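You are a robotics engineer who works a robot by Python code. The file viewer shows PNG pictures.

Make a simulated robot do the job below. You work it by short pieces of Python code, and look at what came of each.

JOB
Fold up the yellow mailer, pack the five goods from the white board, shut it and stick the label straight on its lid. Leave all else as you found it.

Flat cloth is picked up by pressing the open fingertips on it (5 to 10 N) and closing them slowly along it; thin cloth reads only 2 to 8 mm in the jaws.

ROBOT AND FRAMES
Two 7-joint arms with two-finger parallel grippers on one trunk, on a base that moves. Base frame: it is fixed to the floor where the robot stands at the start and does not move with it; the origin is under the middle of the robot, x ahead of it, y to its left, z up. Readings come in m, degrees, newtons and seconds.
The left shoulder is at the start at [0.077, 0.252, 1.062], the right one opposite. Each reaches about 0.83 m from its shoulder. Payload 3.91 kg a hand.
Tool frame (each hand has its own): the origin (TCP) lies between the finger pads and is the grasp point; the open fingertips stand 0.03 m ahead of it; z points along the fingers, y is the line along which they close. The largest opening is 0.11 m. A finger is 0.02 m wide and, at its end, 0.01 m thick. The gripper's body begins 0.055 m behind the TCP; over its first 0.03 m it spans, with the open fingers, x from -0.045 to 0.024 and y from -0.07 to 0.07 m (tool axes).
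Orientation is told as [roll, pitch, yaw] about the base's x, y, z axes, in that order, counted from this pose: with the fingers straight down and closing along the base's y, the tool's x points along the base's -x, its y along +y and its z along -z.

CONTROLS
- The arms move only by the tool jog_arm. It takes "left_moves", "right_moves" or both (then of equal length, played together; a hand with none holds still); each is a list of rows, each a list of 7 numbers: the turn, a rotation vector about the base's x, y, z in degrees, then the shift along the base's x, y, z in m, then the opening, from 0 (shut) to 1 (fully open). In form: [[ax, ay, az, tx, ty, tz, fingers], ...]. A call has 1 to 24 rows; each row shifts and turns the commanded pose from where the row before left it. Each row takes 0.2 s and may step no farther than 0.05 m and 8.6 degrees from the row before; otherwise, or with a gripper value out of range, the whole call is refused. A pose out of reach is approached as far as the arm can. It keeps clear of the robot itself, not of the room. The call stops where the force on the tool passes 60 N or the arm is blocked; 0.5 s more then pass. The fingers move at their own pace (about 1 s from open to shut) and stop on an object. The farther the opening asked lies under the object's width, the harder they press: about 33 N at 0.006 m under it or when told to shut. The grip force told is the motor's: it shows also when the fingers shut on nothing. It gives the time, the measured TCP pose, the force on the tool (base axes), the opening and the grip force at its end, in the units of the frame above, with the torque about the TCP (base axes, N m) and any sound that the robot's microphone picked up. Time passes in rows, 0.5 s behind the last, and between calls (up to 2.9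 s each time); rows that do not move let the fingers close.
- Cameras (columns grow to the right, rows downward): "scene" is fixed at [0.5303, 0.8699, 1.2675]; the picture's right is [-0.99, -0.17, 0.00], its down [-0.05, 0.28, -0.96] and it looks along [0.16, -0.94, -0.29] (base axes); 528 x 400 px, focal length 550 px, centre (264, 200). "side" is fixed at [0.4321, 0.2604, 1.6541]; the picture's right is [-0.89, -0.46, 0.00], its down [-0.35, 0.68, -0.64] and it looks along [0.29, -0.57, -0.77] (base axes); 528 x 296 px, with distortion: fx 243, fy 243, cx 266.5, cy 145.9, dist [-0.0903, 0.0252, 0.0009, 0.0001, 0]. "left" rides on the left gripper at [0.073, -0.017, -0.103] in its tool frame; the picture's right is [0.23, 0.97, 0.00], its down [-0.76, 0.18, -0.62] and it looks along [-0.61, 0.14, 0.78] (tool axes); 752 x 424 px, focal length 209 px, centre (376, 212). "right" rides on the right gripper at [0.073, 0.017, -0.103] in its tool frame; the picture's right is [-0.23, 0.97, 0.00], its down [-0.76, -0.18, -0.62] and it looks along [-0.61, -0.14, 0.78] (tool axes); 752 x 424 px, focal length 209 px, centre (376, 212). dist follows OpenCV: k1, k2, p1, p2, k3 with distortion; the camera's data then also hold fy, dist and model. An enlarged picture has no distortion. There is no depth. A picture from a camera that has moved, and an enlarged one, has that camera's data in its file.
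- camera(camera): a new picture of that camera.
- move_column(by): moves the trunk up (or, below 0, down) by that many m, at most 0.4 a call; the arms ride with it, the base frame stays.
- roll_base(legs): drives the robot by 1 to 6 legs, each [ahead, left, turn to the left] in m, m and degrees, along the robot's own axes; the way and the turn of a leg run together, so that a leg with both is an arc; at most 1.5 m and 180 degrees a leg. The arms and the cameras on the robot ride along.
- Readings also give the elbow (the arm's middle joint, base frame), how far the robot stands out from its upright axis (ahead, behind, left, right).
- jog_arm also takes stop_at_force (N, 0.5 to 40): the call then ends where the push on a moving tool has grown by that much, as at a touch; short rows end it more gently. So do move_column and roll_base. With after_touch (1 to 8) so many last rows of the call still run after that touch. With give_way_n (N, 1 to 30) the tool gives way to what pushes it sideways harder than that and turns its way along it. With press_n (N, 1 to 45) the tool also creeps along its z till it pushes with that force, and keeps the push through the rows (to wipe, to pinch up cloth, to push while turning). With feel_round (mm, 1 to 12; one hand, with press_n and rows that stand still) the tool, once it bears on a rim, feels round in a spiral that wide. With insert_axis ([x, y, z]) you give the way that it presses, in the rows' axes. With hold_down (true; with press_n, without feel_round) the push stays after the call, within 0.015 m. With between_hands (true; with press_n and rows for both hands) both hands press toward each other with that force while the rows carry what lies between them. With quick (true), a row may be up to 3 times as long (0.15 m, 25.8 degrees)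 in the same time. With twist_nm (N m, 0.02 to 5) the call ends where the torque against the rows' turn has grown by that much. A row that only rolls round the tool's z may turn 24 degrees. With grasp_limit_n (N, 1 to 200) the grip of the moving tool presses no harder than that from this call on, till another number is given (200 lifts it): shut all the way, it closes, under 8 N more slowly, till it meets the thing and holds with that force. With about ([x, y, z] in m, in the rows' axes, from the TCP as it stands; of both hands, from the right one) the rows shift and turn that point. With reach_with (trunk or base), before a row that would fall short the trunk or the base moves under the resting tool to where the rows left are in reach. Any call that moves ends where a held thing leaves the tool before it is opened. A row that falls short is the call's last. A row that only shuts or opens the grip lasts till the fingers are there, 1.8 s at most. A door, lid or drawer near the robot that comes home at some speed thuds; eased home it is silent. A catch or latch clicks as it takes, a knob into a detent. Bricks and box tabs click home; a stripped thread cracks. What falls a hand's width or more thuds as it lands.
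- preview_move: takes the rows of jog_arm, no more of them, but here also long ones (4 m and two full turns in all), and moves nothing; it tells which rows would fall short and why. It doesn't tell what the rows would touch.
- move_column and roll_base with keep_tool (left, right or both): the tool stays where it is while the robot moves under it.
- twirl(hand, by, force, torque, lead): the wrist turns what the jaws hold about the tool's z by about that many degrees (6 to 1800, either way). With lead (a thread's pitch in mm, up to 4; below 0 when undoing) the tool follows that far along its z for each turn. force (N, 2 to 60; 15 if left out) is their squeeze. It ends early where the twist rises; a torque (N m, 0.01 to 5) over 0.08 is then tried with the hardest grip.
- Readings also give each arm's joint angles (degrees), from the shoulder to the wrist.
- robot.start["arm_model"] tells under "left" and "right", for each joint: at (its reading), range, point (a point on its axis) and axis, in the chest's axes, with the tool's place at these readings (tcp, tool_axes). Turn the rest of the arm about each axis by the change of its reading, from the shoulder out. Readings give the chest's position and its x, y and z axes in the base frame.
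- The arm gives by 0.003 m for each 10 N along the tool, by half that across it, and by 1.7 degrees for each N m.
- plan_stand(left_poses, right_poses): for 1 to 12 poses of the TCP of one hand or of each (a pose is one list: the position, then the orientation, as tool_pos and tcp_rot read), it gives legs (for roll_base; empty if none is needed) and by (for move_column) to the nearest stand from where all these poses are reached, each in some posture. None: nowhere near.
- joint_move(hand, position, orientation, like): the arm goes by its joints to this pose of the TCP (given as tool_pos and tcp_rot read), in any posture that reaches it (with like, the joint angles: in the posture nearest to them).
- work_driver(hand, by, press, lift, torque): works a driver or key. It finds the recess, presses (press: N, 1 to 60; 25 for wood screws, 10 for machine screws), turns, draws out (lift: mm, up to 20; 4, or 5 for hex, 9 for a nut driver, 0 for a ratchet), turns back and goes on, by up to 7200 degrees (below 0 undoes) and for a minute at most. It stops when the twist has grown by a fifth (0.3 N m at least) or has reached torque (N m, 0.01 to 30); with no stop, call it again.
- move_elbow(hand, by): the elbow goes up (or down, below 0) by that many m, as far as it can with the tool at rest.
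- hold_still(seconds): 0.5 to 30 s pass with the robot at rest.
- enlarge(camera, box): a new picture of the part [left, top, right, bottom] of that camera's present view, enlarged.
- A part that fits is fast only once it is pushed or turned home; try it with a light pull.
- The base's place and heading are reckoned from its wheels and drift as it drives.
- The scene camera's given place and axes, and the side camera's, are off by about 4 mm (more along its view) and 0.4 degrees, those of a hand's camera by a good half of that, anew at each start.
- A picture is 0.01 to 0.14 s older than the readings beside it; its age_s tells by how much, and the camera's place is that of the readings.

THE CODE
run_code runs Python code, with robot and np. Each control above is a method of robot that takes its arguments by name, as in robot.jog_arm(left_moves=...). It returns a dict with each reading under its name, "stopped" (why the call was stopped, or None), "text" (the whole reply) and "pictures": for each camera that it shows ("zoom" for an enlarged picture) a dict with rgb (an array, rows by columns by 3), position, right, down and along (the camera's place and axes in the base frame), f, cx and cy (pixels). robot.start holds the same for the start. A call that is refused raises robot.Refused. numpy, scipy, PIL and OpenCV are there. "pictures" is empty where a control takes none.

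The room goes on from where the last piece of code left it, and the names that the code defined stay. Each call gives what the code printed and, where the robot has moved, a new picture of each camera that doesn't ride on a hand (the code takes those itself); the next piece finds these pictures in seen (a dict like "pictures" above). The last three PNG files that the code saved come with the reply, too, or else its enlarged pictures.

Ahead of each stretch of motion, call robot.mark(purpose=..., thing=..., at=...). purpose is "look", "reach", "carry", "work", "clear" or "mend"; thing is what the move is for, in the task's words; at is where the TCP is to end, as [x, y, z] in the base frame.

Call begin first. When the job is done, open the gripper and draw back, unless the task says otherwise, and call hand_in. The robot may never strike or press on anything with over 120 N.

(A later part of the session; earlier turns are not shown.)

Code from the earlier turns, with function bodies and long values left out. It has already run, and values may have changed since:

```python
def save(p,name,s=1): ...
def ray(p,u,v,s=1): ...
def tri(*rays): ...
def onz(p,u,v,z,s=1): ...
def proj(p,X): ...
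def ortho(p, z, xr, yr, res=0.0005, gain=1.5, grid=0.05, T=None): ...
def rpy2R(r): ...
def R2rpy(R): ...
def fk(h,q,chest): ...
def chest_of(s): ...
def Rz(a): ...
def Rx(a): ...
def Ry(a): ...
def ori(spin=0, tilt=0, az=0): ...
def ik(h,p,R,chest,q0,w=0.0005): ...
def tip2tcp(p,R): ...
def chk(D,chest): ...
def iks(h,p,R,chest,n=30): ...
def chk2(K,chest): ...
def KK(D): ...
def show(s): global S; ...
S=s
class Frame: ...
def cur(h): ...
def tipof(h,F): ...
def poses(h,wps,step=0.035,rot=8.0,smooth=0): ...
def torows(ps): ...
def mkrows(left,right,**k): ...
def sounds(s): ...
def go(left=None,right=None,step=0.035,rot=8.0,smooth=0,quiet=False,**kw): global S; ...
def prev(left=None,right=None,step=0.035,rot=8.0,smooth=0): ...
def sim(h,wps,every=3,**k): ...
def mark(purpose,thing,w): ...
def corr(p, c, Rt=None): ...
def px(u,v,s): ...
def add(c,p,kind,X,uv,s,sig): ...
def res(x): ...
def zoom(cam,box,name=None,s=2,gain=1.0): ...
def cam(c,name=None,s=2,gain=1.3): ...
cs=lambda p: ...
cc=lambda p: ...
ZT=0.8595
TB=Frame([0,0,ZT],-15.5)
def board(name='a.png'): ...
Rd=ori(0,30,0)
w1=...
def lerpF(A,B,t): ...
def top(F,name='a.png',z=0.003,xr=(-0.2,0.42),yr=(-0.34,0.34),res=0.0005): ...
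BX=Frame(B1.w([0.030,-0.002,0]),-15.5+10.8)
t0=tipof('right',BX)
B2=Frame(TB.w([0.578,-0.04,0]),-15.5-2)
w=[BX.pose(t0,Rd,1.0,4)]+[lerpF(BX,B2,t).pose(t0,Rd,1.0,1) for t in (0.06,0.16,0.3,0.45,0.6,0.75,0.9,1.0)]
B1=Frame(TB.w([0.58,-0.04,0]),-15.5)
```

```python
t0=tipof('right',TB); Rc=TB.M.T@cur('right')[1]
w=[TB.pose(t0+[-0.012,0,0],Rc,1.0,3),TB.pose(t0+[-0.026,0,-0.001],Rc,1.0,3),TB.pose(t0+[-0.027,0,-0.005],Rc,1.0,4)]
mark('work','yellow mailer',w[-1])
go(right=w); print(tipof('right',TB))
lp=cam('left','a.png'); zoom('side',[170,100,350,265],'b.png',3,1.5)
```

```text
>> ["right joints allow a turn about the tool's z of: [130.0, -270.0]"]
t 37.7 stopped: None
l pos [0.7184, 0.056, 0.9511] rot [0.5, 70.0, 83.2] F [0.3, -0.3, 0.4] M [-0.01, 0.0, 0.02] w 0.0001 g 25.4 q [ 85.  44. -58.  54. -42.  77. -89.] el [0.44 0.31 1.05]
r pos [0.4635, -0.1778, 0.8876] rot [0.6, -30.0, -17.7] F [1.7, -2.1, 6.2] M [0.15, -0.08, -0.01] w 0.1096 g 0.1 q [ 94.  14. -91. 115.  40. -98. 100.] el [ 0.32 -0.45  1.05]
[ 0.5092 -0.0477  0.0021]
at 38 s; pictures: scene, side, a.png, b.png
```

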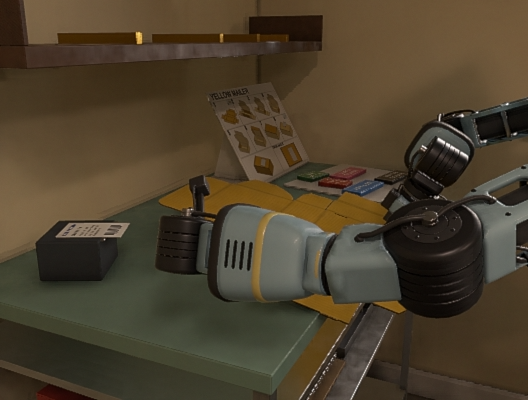

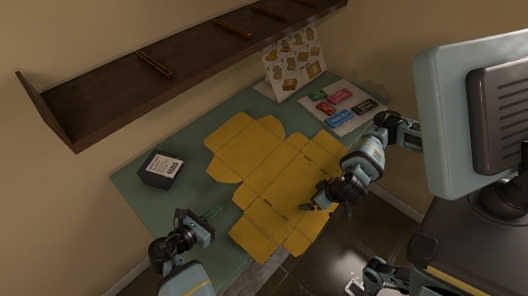

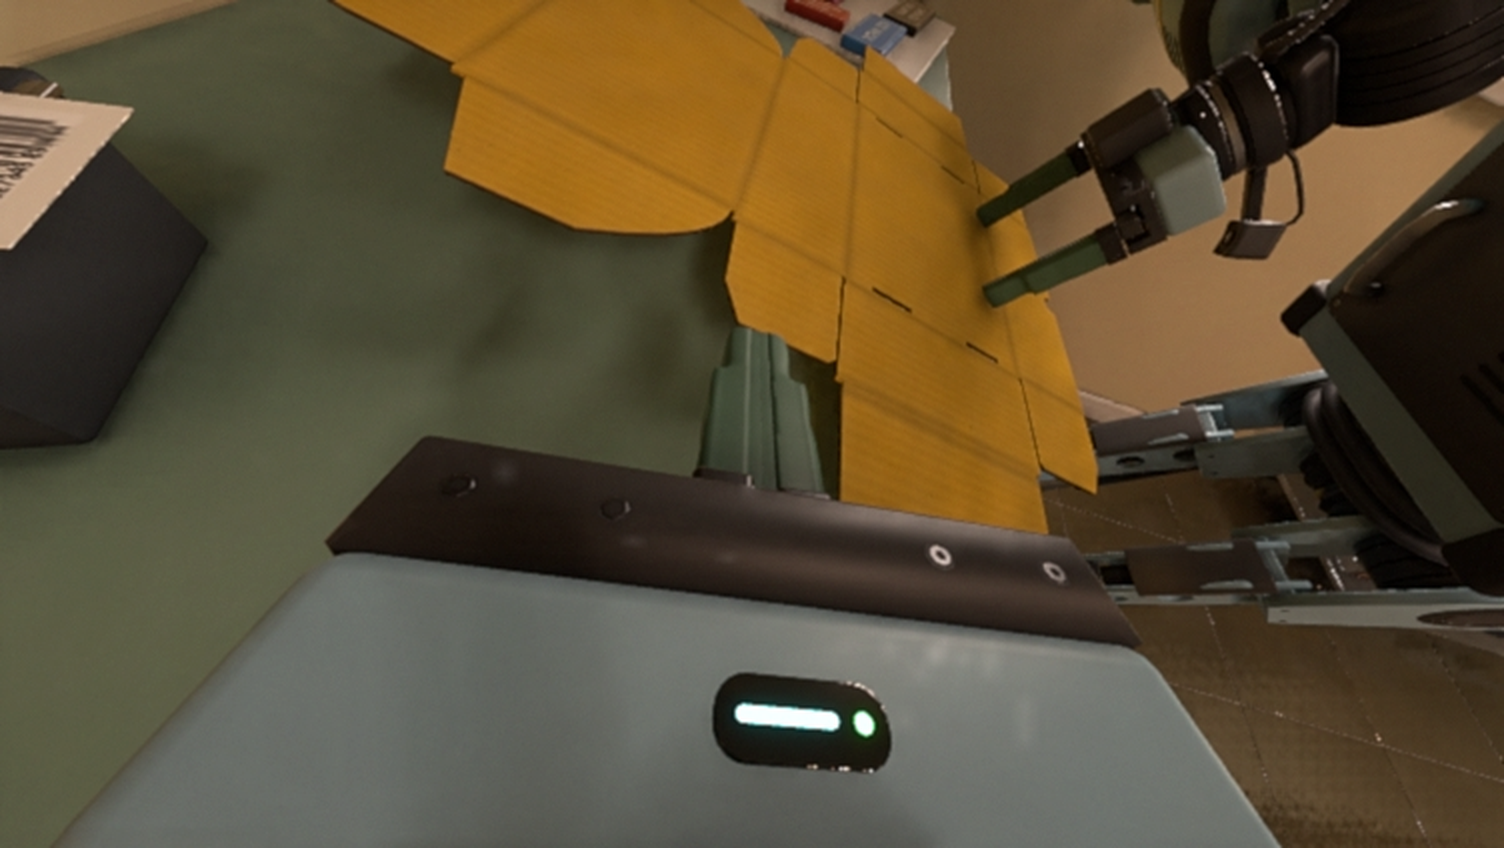

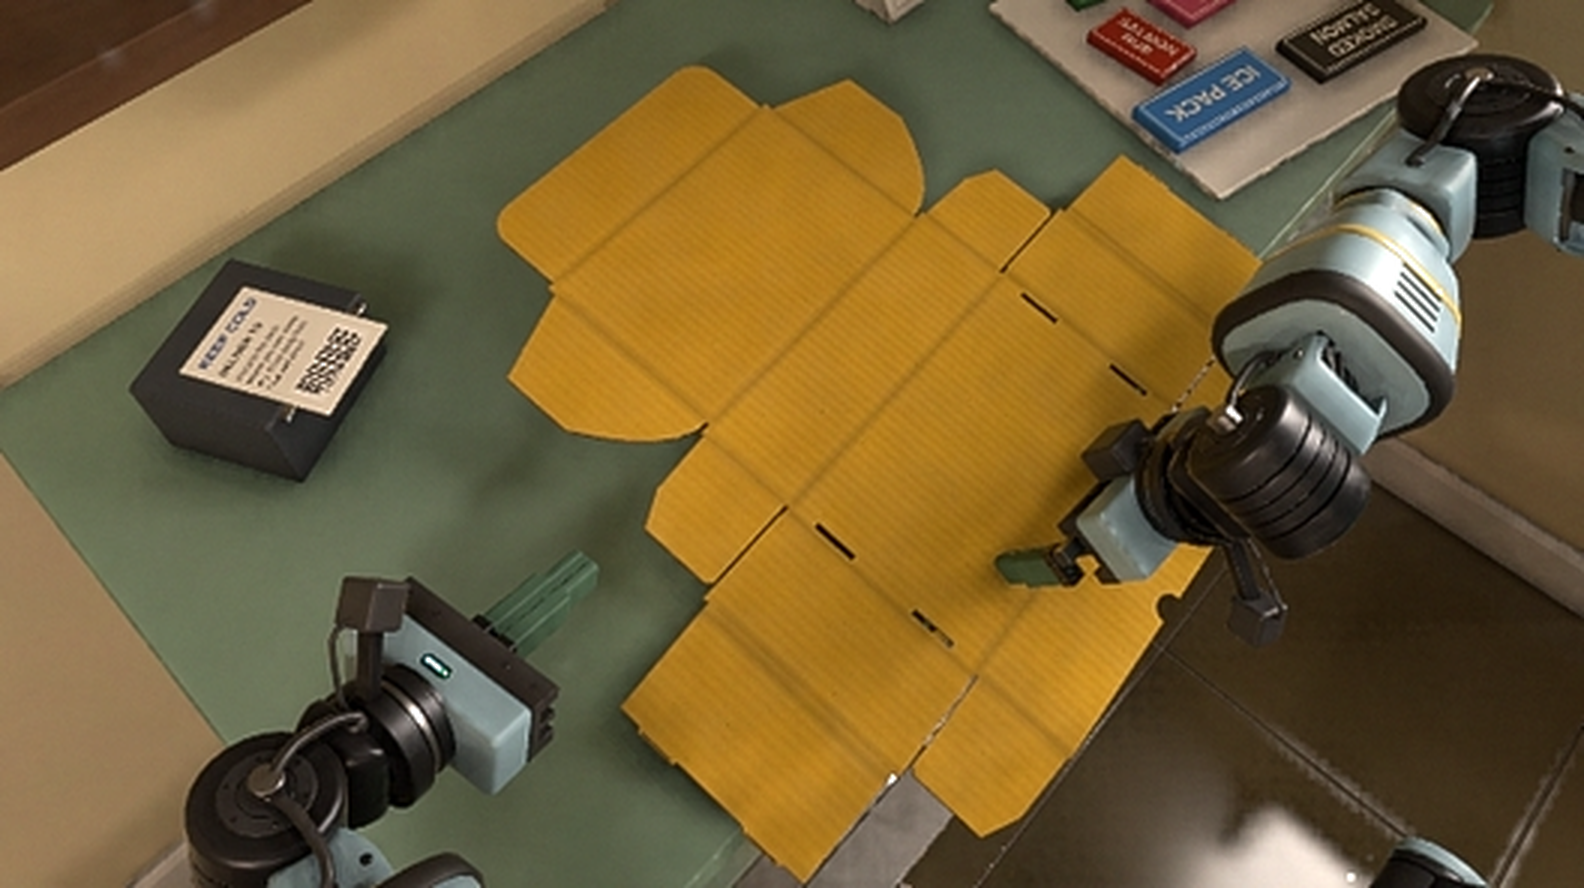

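```python
zs=zoom('side',[170,100,350,265])
def T2(p1,a,s1,p2,b,s2,F=None):
    x,e=tri(ray(p1,*a,s1),ray(p2,*b,s2)); return (F or TB).l(x),round(float(e[0]),4)
for k,(a,b) in {'slotL bb':((819,525),(874,289)),'slotL ff':((952,646),(997,360)),'slotR bb':((1023,294),(876,118)),'ear root':((787,507),(844,277)),'lid hinge L':((706,424),(733,212)),'ear tip top':((645,523),(736,320)),'ear tip bot':((711,583),(833,361)),'wing tip':((509,376),(445,169)),'wing mid':((571,430),(574,229)),'lid corner':((550,287),(451,68)),'front ear corner':((981,836),(1095,492)),'inner R back':((1121,156),(869,47))}.items(): print(k,*T2(zs,a,3,lp,b,2))
```

```text
slotL bb [0.6165 0.0823 0.0261] 0.0001
slotL ff [ 0.506   0.0757 -0.0021] 0.0007
slotR bb [ 0.6325 -0.1608  0.0297] 0.0004
ear root [0.639  0.0892 0.032 ] 0.0
lid hinge L [0.7159 0.0875 0.0482] 0.0006
ear tip top [0.6938 0.1641 0.0425] 0.001
ear tip bot [0.6375 0.1606 0.0319] 0.0
wing tip [0.8328 0.159  0.0678] 0.0001
wing mid [0.778  0.1543 0.0547] 0.0011
lid corner [0.8666 0.094  0.0753] 0.0001
front ear corner [ 0.4228  0.1479 -0.0232] 0.0004
inner R back [ 0.6557 -0.3239  0.0359] 0.0009
at 38 s; pictures: 064_zoom.png
```

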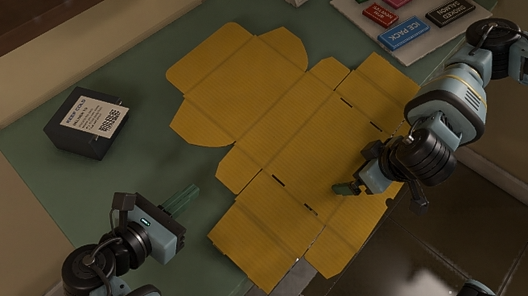

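```python
BX=Frame(TB.w([0.5695,-0.0425,0]),-15.5+3.8)
HU=0.0786
def backpose(th,r=0.125,v=0.115,out=0.0,p=0.0,g=0.0,n=None,F=None):
    # finger's camera-side face lies on the outer face of back wall/lid at angle th
    t=np.radians(th); er=np.array([np.cos(t),0,np.sin(t)]); en=np.array([-np.sin(t),0,np.cos(t)])
    tip=np.array([HU,v,0.0015])+r*er-0.0115*en
    R=Rx(p)@Ry(-th)@Rz(-out*0)@Rx(-out)@ori(90,90,-90)
    return (F or BX).pose(tip,R,g,n)
ch=chest_of(S); ch2=(ch[0]+TB.M@[0.07,0,0],ch[1])
print(ori(90,90,-90), Rx(10)@ori(90,90,-90))
q=S['left_joint angles']
for nm,w in [('in',BX.pose((0.20,0.115,0.036),Rx(13)@Ry(-10)@ori(90,90,-90),0))]+[(th,backpose(th,p=max(0,(50-th)*0.4),out=max(0,(th-50)*0.2))) for th in (35,50,70,90,110,125)]:
    q,e,a,pts=ik('left',w[0],w[1],ch2,q,w=0.002); print(nm,np.round(q),'%.3f'%e,np.round(TB.l(pts[3]),2),np.round(TB.l(pts[5]),3))
p,R=cur('right'); q,e,a,pts=ik('right',p,R,ch2,S['right_joint angles'],w=0.002); print(np.round(q),e,TB.l(pts[3]),TB.l(pts[5]))
```

```text
[[-0. -1.  0.]
 [-0. -0. -1.]
 [ 1. -0. -0.]] [[-0.     -1.      0.    ]
 [-0.1736 -0.     -0.9848]
 [ 0.9848 -0.     -0.1736]]
in [  81.   28.  -57.   47.  -43.   72. -105.] 0.000 [0.45 0.34 0.15] [0.747 0.299 0.085]
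35 [  76.   30.  -49.   53.  -42.   73. -129.] 0.000 [0.43 0.35 0.13] [0.735 0.303 0.087]
50 [  71.   32.  -43.   62.  -40.   71. -141.] 0.000 [0.41 0.36 0.12] [0.715 0.303 0.09 ]
70 [  67.   34.  -39.   72.  -41.   72. -156.] 0.000 [0.39 0.38 0.11] [0.694 0.301 0.11 ]
90 [  63.   37.  -35.   82.  -44.   73. -171.] 0.000 [0.37 0.39 0.1 ] [0.668 0.298 0.127]
110 [  50.   11.    3.   92.  -79.  102. -172.] 0.000 [0.35 0.27 0.02] [0.637 0.293 0.139]
125 [  48.    1.   13.  105.  -88.  115. -172.] 0.029 [0.34 0.22 0.01] [0.596 0.287 0.172]
[  91.   12.  -93.  125.   38. -107.  109.] 1.7351089129304287e-06 [ 0.4927 -0.3392  0.1711] [ 0.3991 -0.0459  0.1926]
at 38 s; pictures: none, as the robot has not moved
```

```python
mark('reach','back wall of the yellow mailer',cur('left')[0]+TB.M@[0.07,0,0])
s=robot.roll_base(legs=[[0.07,0,0]],keep_tool='right'); show(s); print(sounds(s),s['robot x, y, heading'])
print(tipof('right',TB),tipof('left',TB))
lp=cam('left','a.png'); zs=zoom('side',[170,100,350,265],'b.png',3,1.5)
```

```text
t 39.7 stopped: None
l pos [0.7854, 0.0376, 0.9501] rot [0.5, 70.0, 83.2] F [-0.6, 0.1, 0.3] M [0.02, -0.04, 0.0] w 0.0001 g 26.1 q [ 85.  44. -58.  54. -42.  77. -89.] el [0.51 0.29 1.05]
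r pos [0.4619, -0.1773, 0.8864] rot [0.5, -29.5, -17.4] F [-1.7, -1.6, 4.1] M [0.09, 0.0, 0.04] w 0.1096 g 0.0 q [  91.   12.  -93.  125.   39. -107.  109.] el [ 0.39 -0.46  1.03]
[] [0.1123, -0.081, -15.3]
[ 0.5073 -0.0476  0.0008] [0.7508 0.2182 0.0803]
at 40 s; pictures: scene, side, a.png, b.png
```

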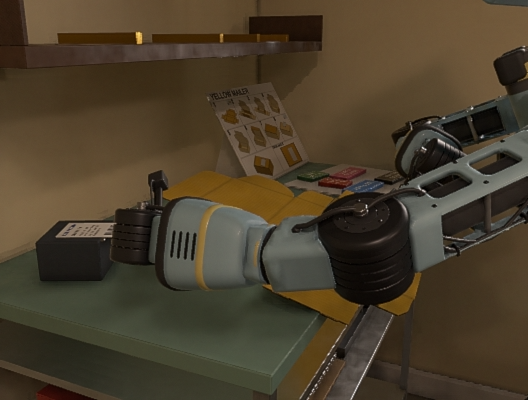

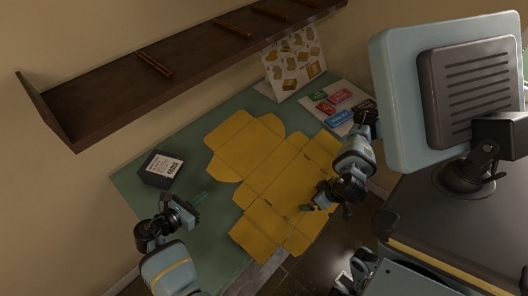

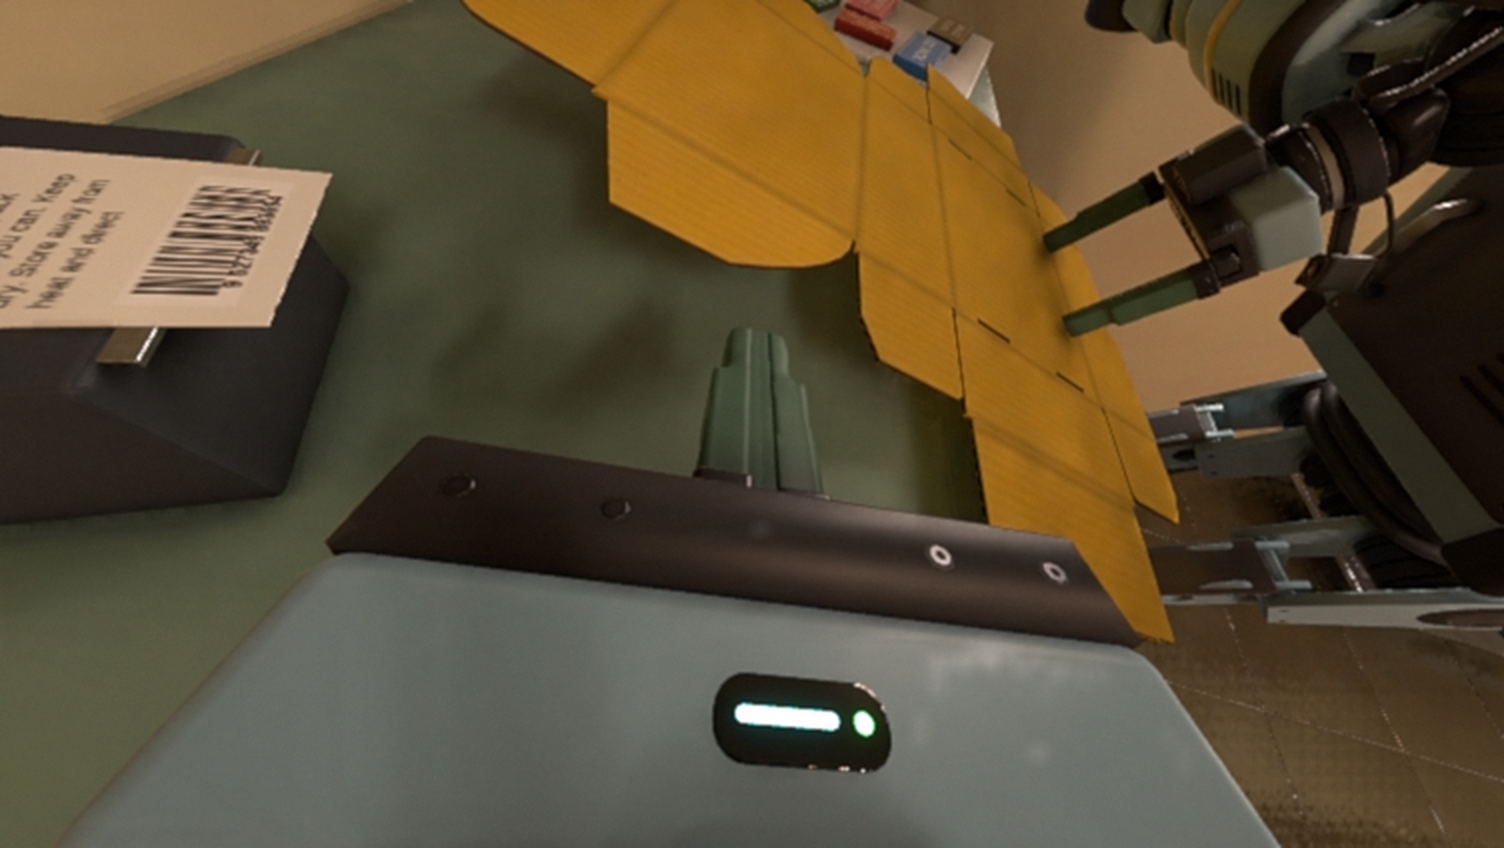

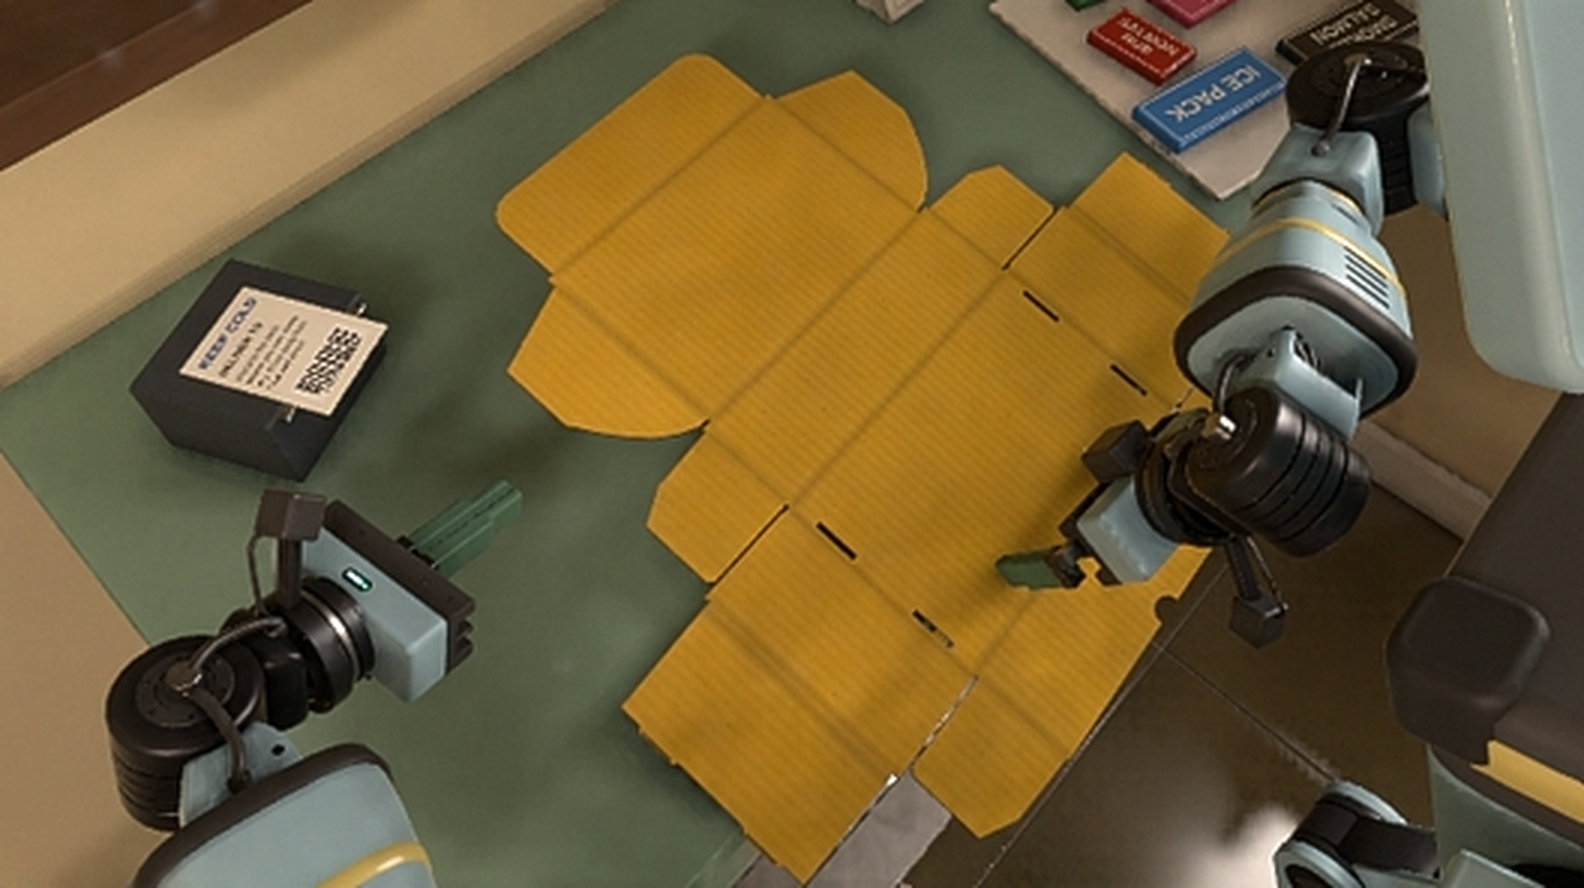

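```python
Rin=Rx(13)@Ry(-12)@ori(90,90,-90)
w=[BX.pose((0.203,0.215,0.042),Rx(15)@Ry(-8)@ori(90,90,-90),0,3),BX.pose((0.205,0.16,0.037),Rin,0,2),BX.pose((0.205,0.113,0.038),Rin,0,3)]
prev(left=w)
mark('reach','back wall of the yellow mailer',w[-1])
go(left=w,smooth=1); print(tipof('left',BX))
lp=cam('left','a.png'); zoom('scene',[90,150,400,340],'b.png',2.5,1.8)
```

```text
rows 8 every row is in reach
  >> ["left joints allow a turn about the tool's z of: [70.0, -300.0]"]
t 41.6 stopped: None
l pos [0.7689, -0.0946, 0.9039] rot [-42.3, 72.1, 35.0] F [0.7, 2.7, 0.8] M [0.0, 0.0, 0.04] w 0.0001 g 25.7 q [  81.   28.  -56.   46.  -44.   72. -107.] el [0.53 0.2  1.01]
r pos [0.4606, -0.1766, 0.8893] rot [0.4, -29.6, -17.6] F [-2.0, -0.3, 7.6] M [-0.05, 0.0, -0.17] w 0.1099 g 0.0 q [  91.   12.  -93.  125.   39. -108.  109.] el [ 0.39 -0.46  1.03]
[0.2069 0.1142 0.0376]
at 42 s; pictures: scene, side, a.png, b.png
```

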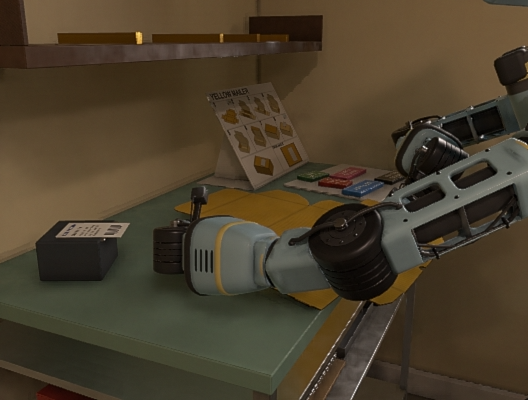

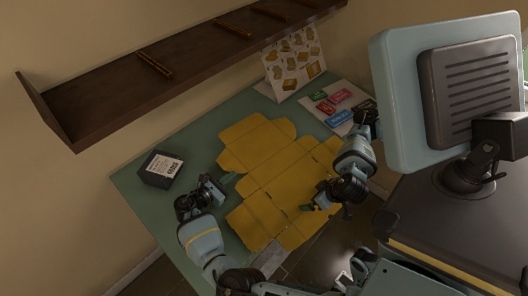

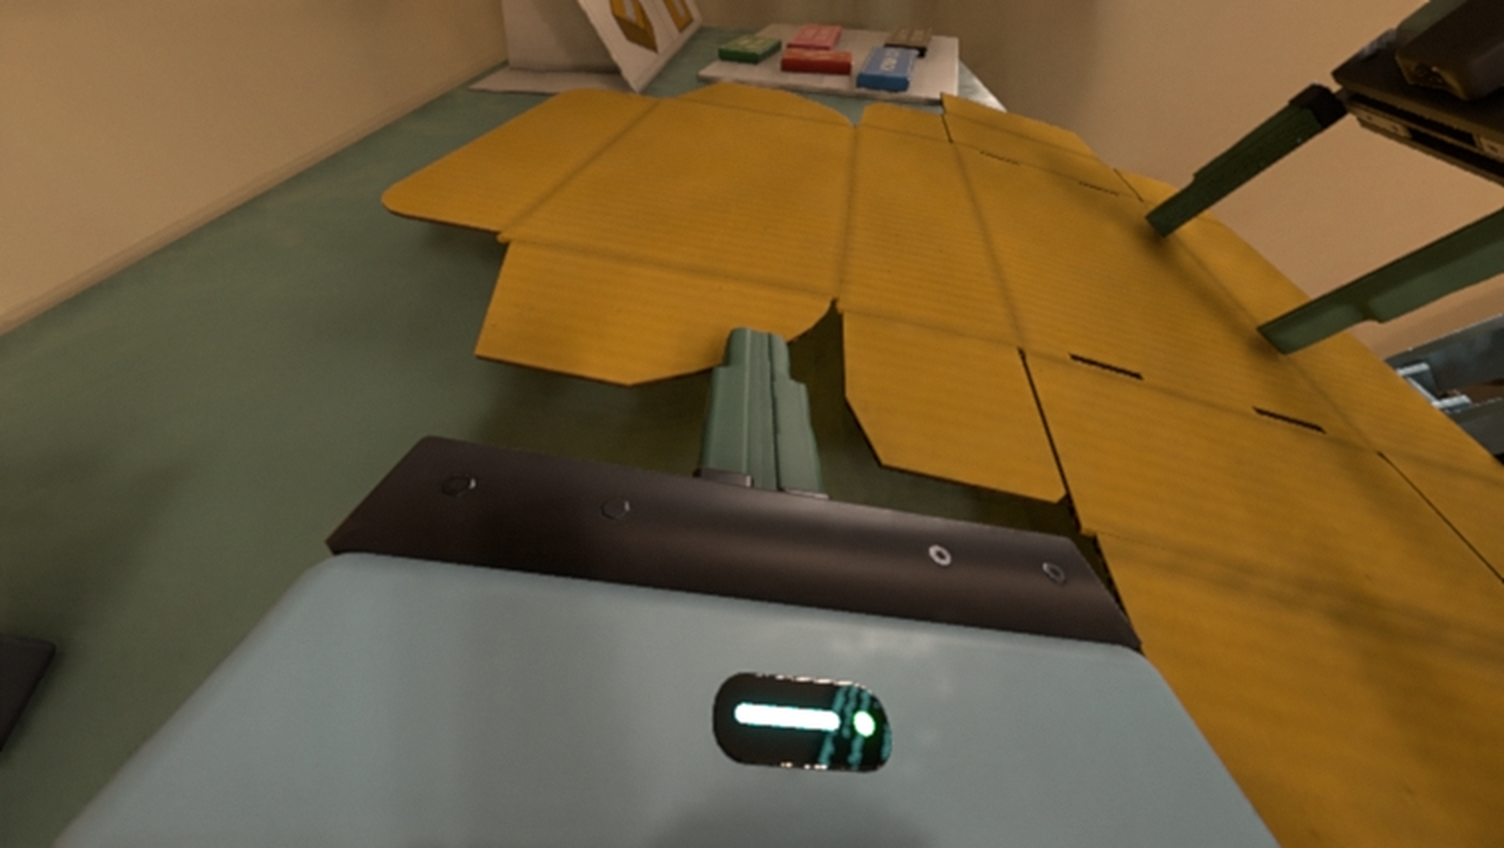

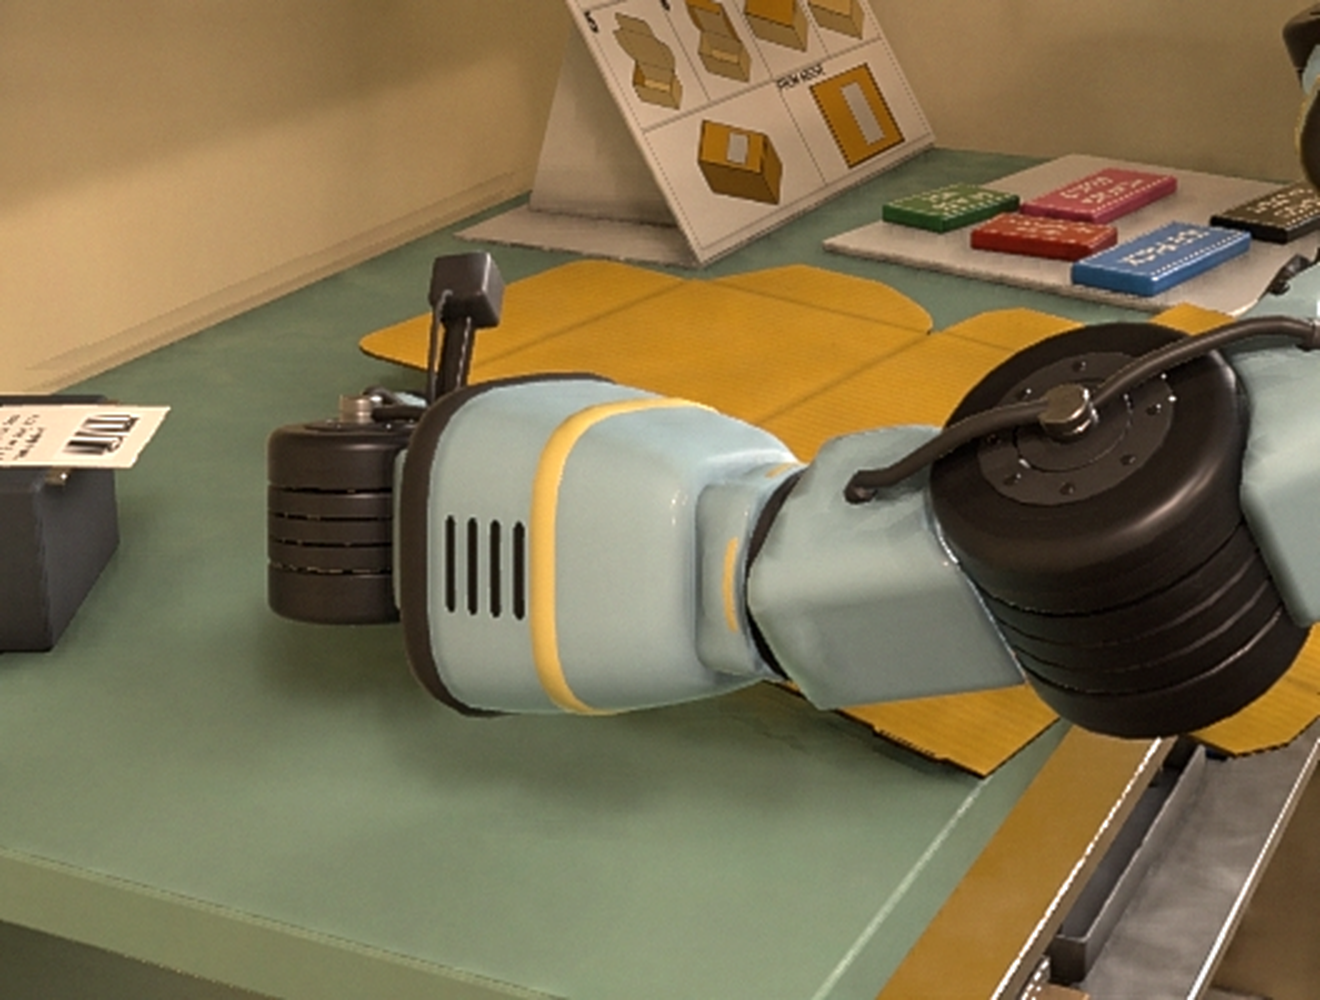

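```python
zs=zoom('side',[170,100,350,265],'a.png',3,1.5)
print(tipof('right',TB),S['chest position'])
```

```text
[ 0.5059 -0.0474  0.0037] [0.1495, -0.0912, 1.1681]
at 42 s; pictures: a.png
```

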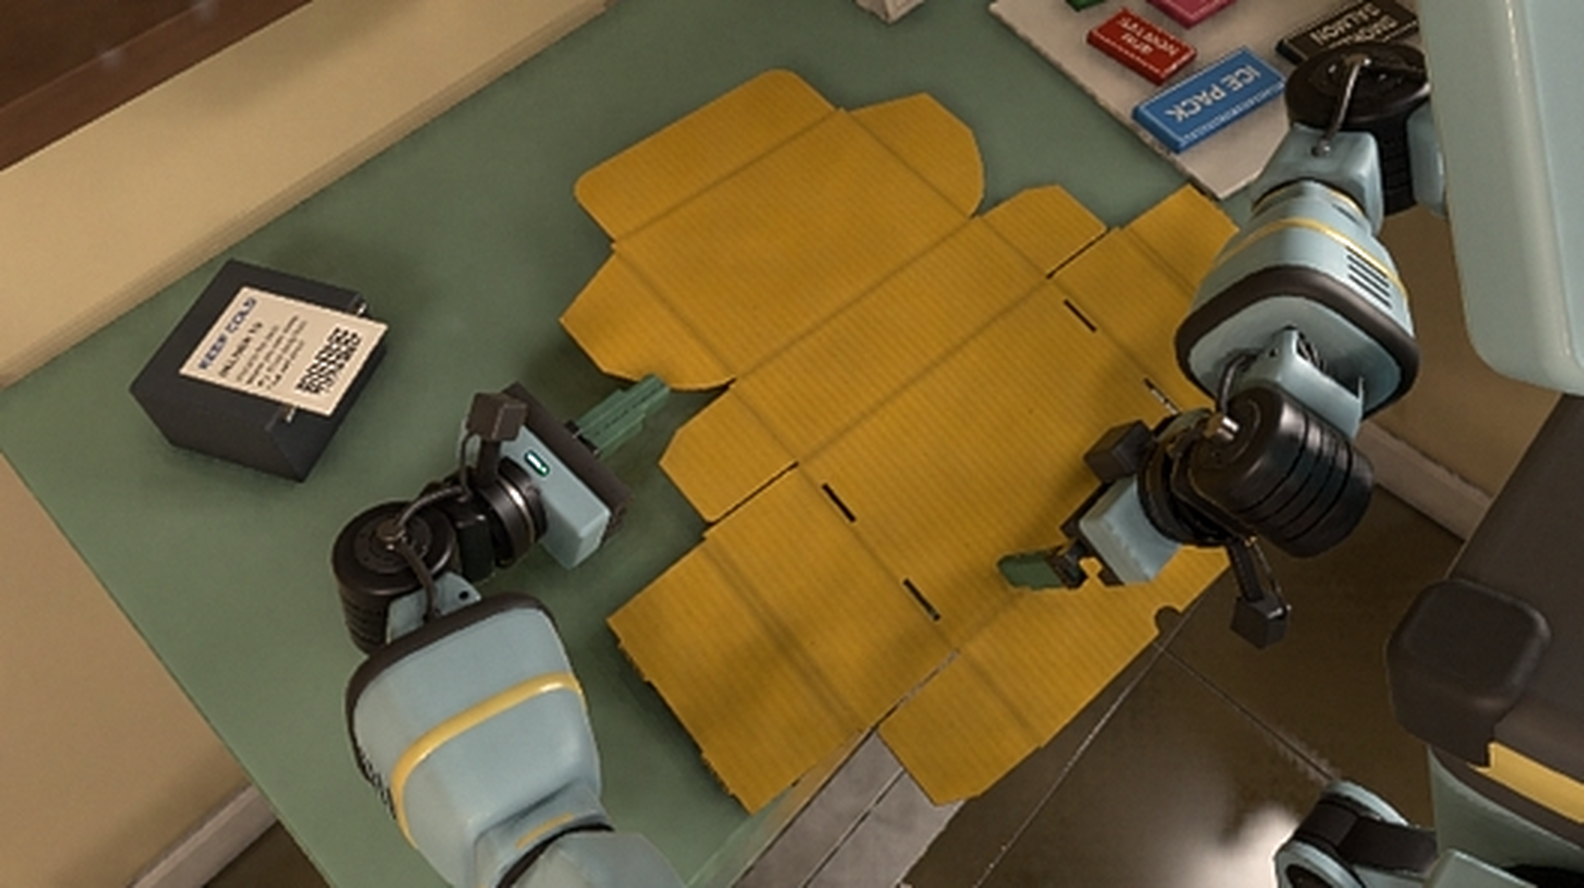

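```python
for k,(a,b) in {'slotL bb':((823,485),(1072,356)),'slotL ff':((939,619),(1323,430)),'slotR bb':((1066,301),(981,152)),'ear root':((796,464),(1020,348)),'lid hinge L':((733,381),(835,299)),'ear tip top':((660,461),(882,464)),'wing tip':((560,321),(476,355)),'wing mid':((607,373),(630,384)),'lid corner':((611,243),(497,236)),'inner R back':((1190,184),(943,94)),'wing R':((924,93),(717,82))}.items(): print(k,*T2(zs,a,3,lp,b,2))
print(tipof('left',TB))
```

```text
slotL bb [0.6361 0.0572 0.0224] 0.0001
slotL ff [0.5226 0.069  0.0004] 0.0
slotR bb [ 0.6089 -0.1869  0.0157] 0.0003
ear root [0.6595 0.0591 0.026 ] 0.0002
lid hinge L [0.7352 0.0442 0.0338] 0.0
ear tip top [0.7249 0.1244 0.0339] 0.0012
wing tip [0.8641 0.0947 0.0372] 0.0001
wing mid [0.808  0.0995 0.0323] 0.0007
lid corner [0.8893 0.0219 0.0412] 0.0006
inner R back [ 0.6045 -0.3563  0.0128] 0.0016
wing R [ 0.827  -0.2762  0.0317] 0.0013
[0.7684 0.0852 0.0376]
at 42 s; pictures: none, as the robot has not moved
```

```python
BX=Frame(TB.w([0.566,-0.0585,0]),-15.5-6.4)
tl=tipof('left',TB); Rl=TB.M.T@cur('left')[1]; tr=tipof('right',TB); Rr=TB.M.T@cur('right')[1]
wl=[TB.pose(tl+[0,0.016,0.001],Rz(-3)@Rl,0,2),TB.pose(tl+[0,0.018,0.0],Rz(-6)@Rl,0,4)]
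wr=[TB.pose(tr,Rr,1,2),TB.pose(tr+[0.001,0,-0.005],Rr,1,4)]
mark('mend','back wall of the yellow mailer',wl[-1])
go(left=wl,right=wr); print(tipof('right',TB),tipof('left',TB))
lp=cam('left','b.png'); zs=zoom('side',[170,100,350,265],'a.png',3,1.5)
```

```text
>> ["left joints allow a turn about the tool's z of: [60.0, -290.0]", "right joints allow a turn about the tool's z of: [70.0, -220.0]"]
t 43.1 stopped: None
l pos [0.7757, -0.0794, 0.9066] rot [-42.9, 72.3, 28.6] F [0.1, -0.2, 0.3] M [-0.01, 0.0, 0.01] w 0.0001 g 25.5 q [  87.   21.  -57.   28.  -44.   87. -114.] el [0.54 0.16 1.03]
r pos [0.4629, -0.1774, 0.8833] rot [0.7, -29.5, -17.6] F [-1.2, -0.5, 4.8] M [0.18, -0.01, -0.02] w 0.1099 g 0.1 q [  94.   12.  -96.  125.   40. -105.  112.] el [ 0.39 -0.46  1.04]
[ 0.5082 -0.0474 -0.0023] [0.7679 0.1015 0.0404]
at 43 s; pictures: scene, side, b.png, a.png
```

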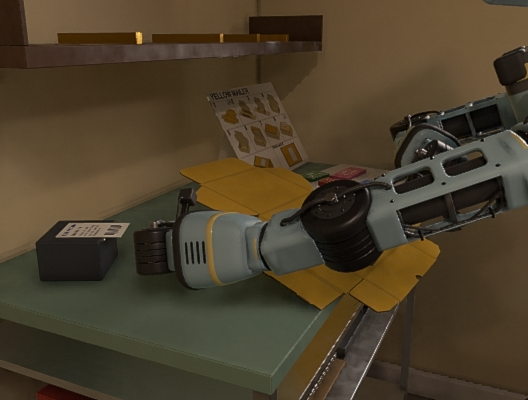

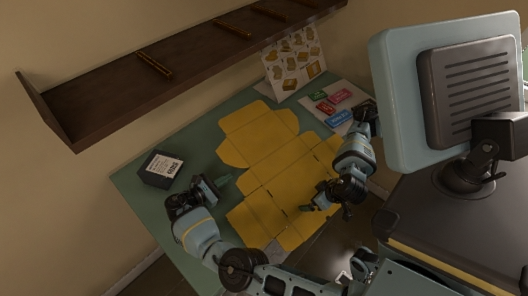

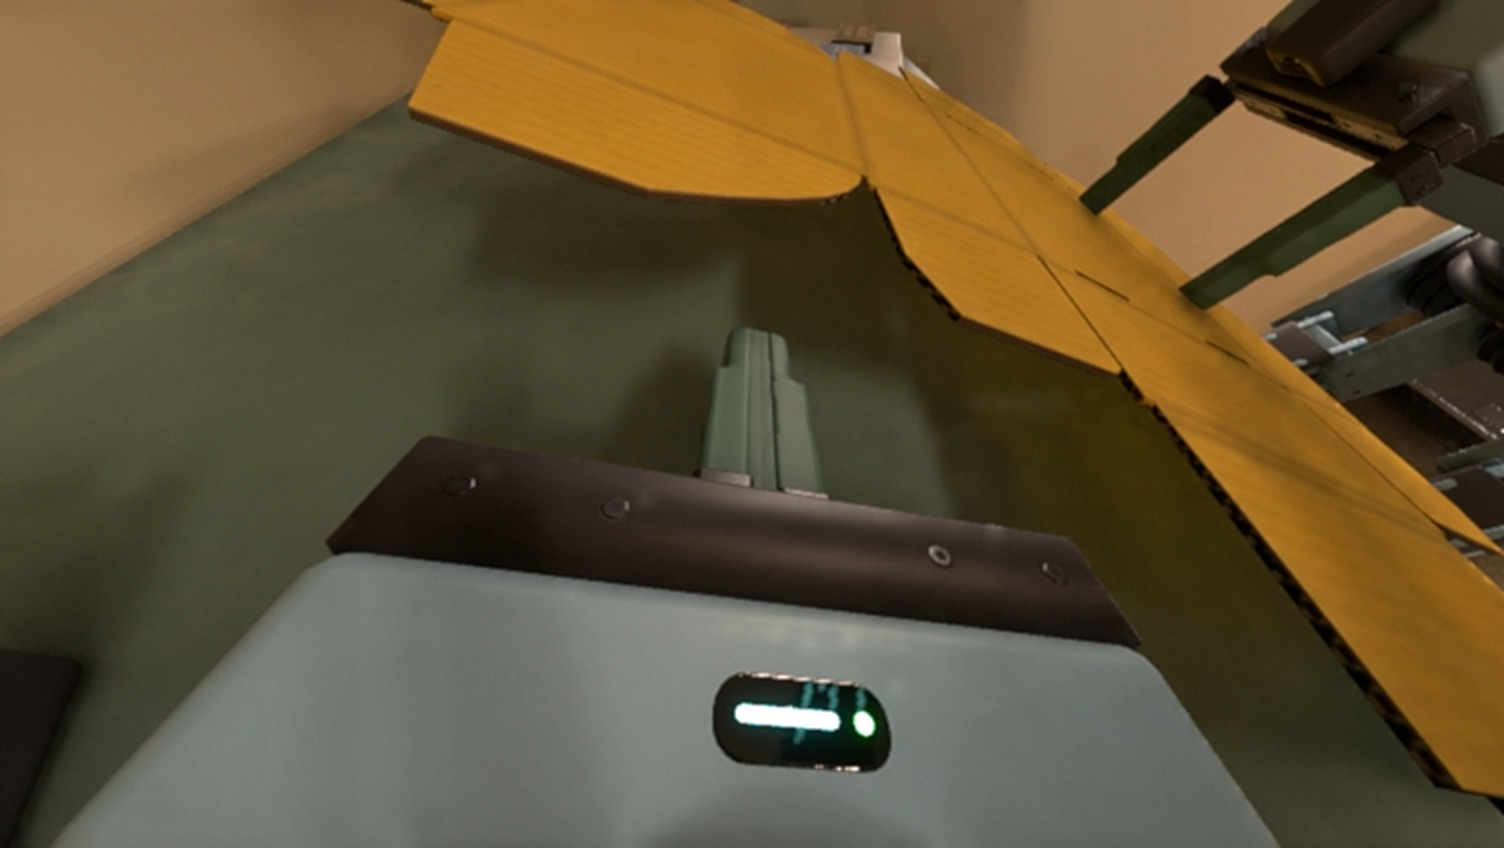

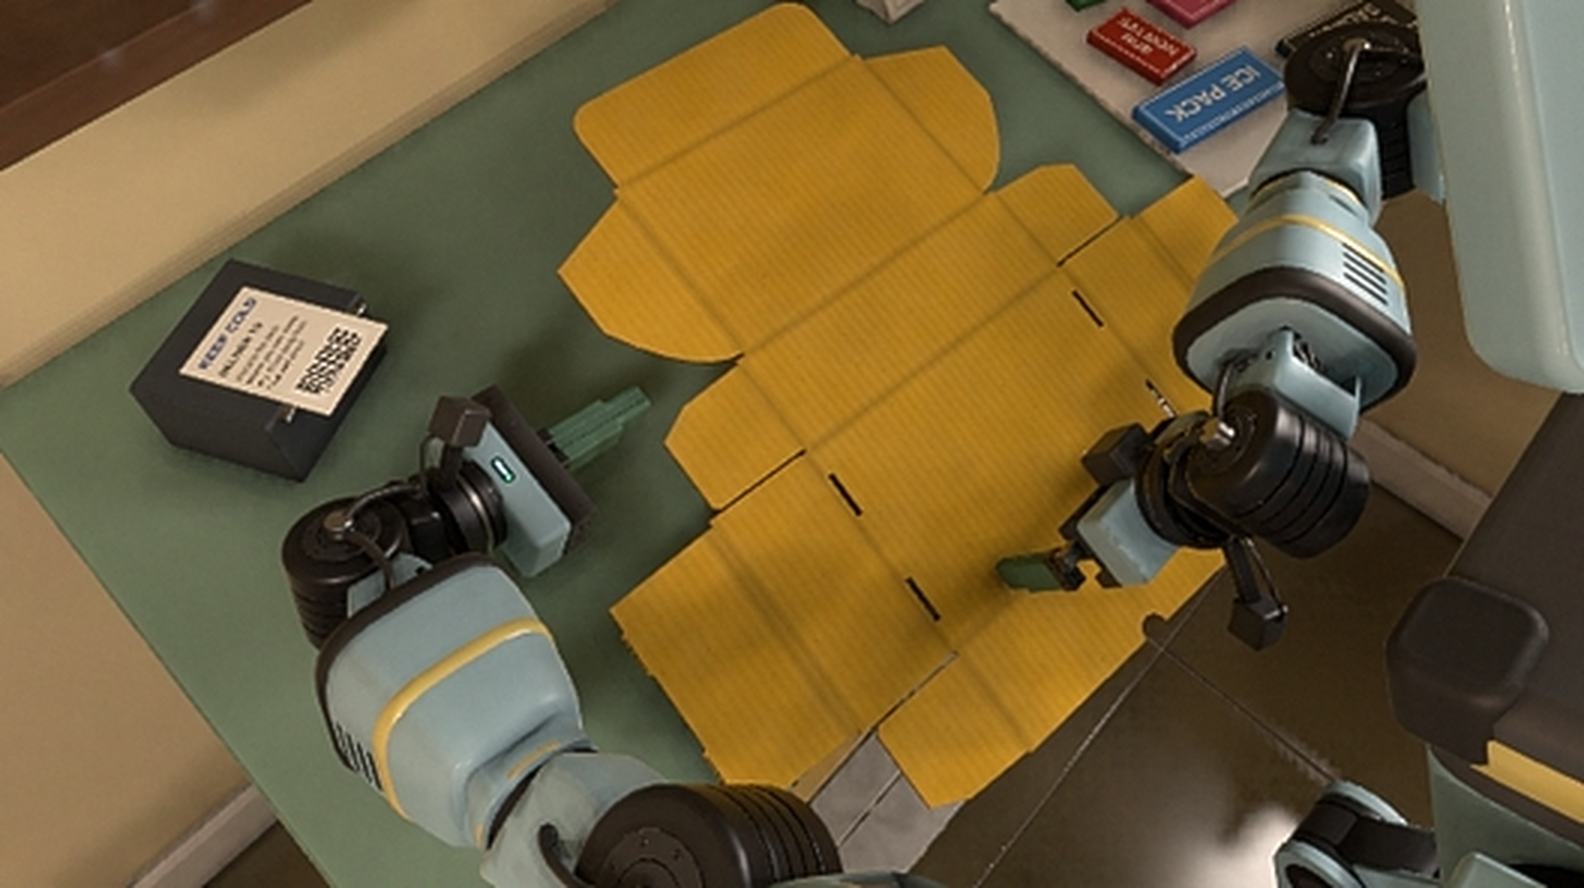

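```python
Ri=Rz(7)@Rx(9)@Ry(-17)@ori(90,90,-90)
wl=[BX.pose((0.192,0.14,0.044),Rz(7)@Rx(11)@Ry(-15)@ori(90,90,-90),0,2),BX.pose((0.194,0.112,0.050),Ri,0,2),BX.pose((0.194,0.110,0.060),Rz(7)@Rx(7)@Ry(-19)@ori(90,90,-90),0,2)]
mark('reach','back wall of the yellow mailer',wl[-1])
go(left=wl,smooth=1); print(tipof('right',TB),tipof('left',BX))
lp=cam('left','b.png')
```

```text
>> ["left joints allow a turn about the tool's z of: [60.0, -300.0]"]
t 44.6 stopped: None
l pos [0.758, -0.1494, 0.9217] rot [-68.4, 69.9, 4.9] F [0.0, 0.1, -0.3] M [0.0, -0.01, -0.02] w 0.0001 g 25.6 q [  83.   19.  -53.   38.  -43.   77. -116.] el [0.53 0.15 1.01]
r pos [0.463, -0.1774, 0.8832] rot [0.7, -29.5, -17.6] F [-2.1, 1.0, 4.5] M [0.08, 0.02, 0.02] w 0.1099 g 0.1 q [  94.   12.  -96.  125.   40. -105.  111.] el [ 0.39 -0.46  1.04]
[ 0.5083 -0.0474 -0.0024] [0.1934 0.1096 0.0584]
at 45 s; pictures: scene, side, b.png
```

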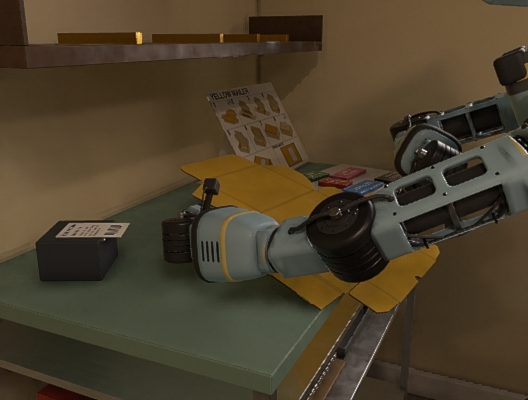

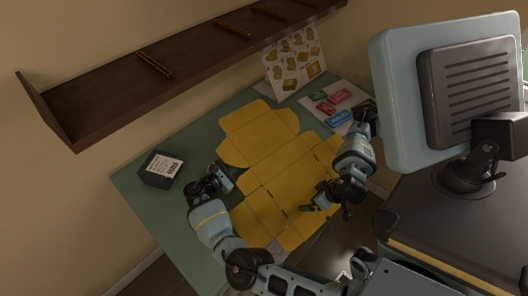

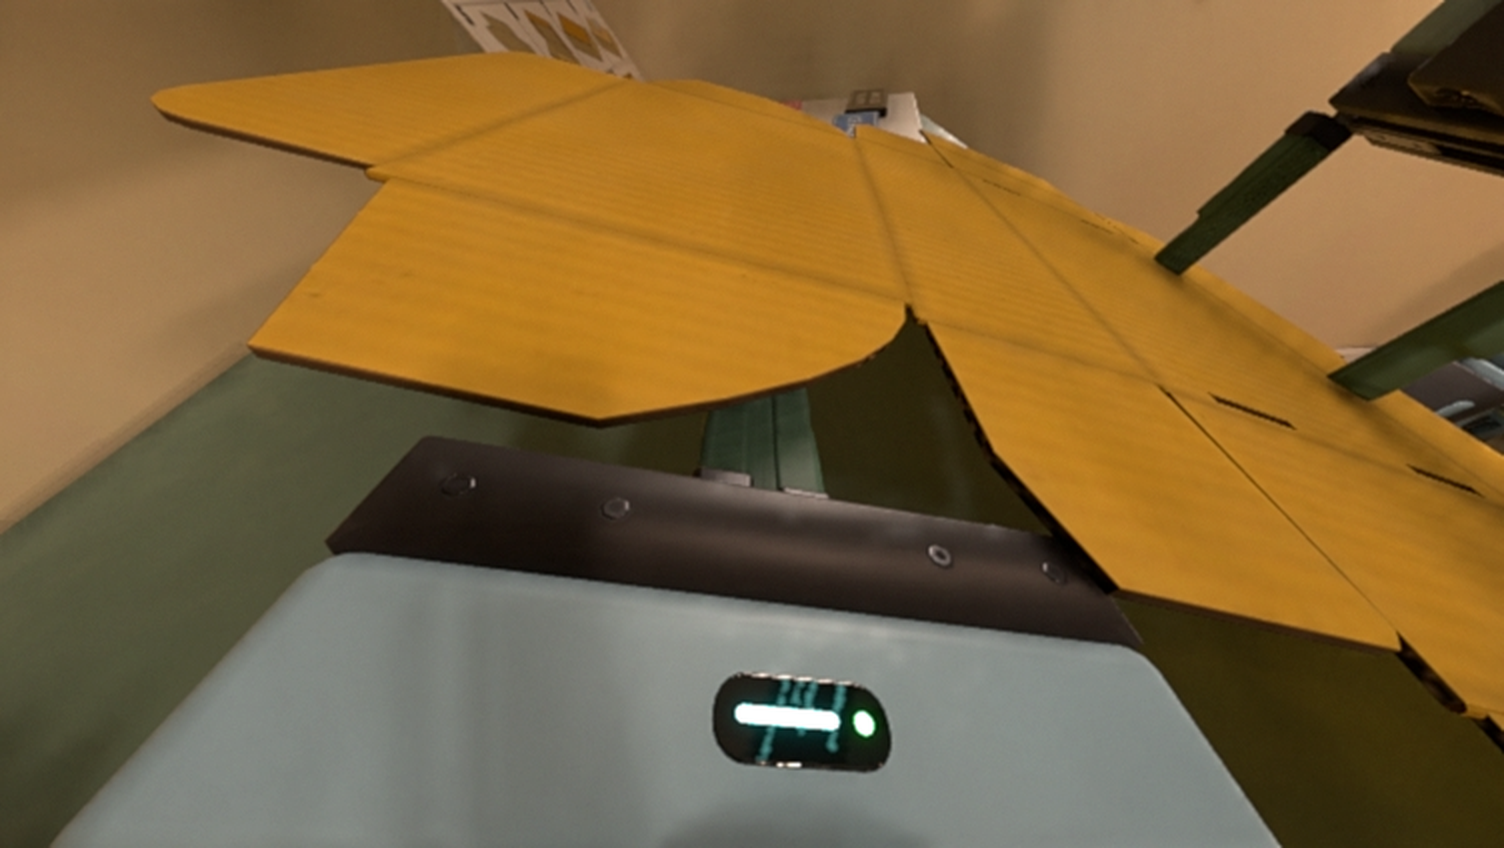

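```python
def backpose(th,r=0.135,v=0.114,out=0.0,p=0.0,yaw=0.0,roll=None,g=0.0,n=None,F=None,off=0.0115):
    t=np.radians(th); er=np.array([np.cos(t),0,np.sin(t)]); en=np.array([-np.sin(t),0,np.cos(t)])
    tip=np.array([HU,v,0.0015])+r*er-off*en
    ro=th if roll is None else roll
    R=Rz(yaw)@Rx(p)@Ry(-th)@Rx(-out)@Ry(th-ro)@ori(90,90,-90)
    return (F or BX).pose(tip,R,g,n)
Rh=ori(0,35,0)
wr=[BX.pose((-0.052,0.004,0.014),ori(3,30,3),1,2),BX.pose((0.005,0,0.040),ori(1,34,1),1,3),BX.pose((0.022,0,0.036),Rh,1,2),BX.pose((0.024,0,0.013),Rh,1,5)]
tl=tipof('left',BX); Rl=BX.M.T@cur('left')[1]
wl=[BX.pose(tl+[0,0.001,0.004],Rl,0,2),BX.pose(tl+[0.003,0.003,0.006],Rl,0,5),backpose(35,r=0.135,p=5,yaw=5,n=5)]
mark('work','back wall of the yellow mailer',wr[-1])
go(left=wl,right=wr); print(tipof('right',BX),tipof('left',BX))
lp=cam('left','b.png'); zs=zoom('side',[170,100,350,265],'a.png',3,1.5)
```

```text
>> ["left joints allow a turn about the tool's z of: [40.0, -320.0]", "right joints allow a turn about the tool's z of: [130.0, -220.0]"]
t 47.5 stopped: None
l pos [0.7638, -0.1454, 0.9295] rot [-81.5, 54.7, -9.8] F [-0.3, 0.2, -3.1] M [0.03, 0.02, 0.0] w 0.0001 g 25.5 q [  85.   16.  -50.   32.  -43.   82. -134.] el [0.54 0.14 1.02]
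r pos [0.5371, -0.2082, 0.9009] rot [1.1, -35.6, -22.6] F [0.5, -2.0, 12.4] M [0.32, -0.3, -0.03] w 0.1097 g 0.0 q [ 104.   14. -100.  117.   42.  -96.  112.] el [ 0.4  -0.47  1.1 ]
[0.0245 0.0026 0.017 ] [0.1966 0.1153 0.0674]
at 47 s; pictures: scene, side, b.png, a.png
```

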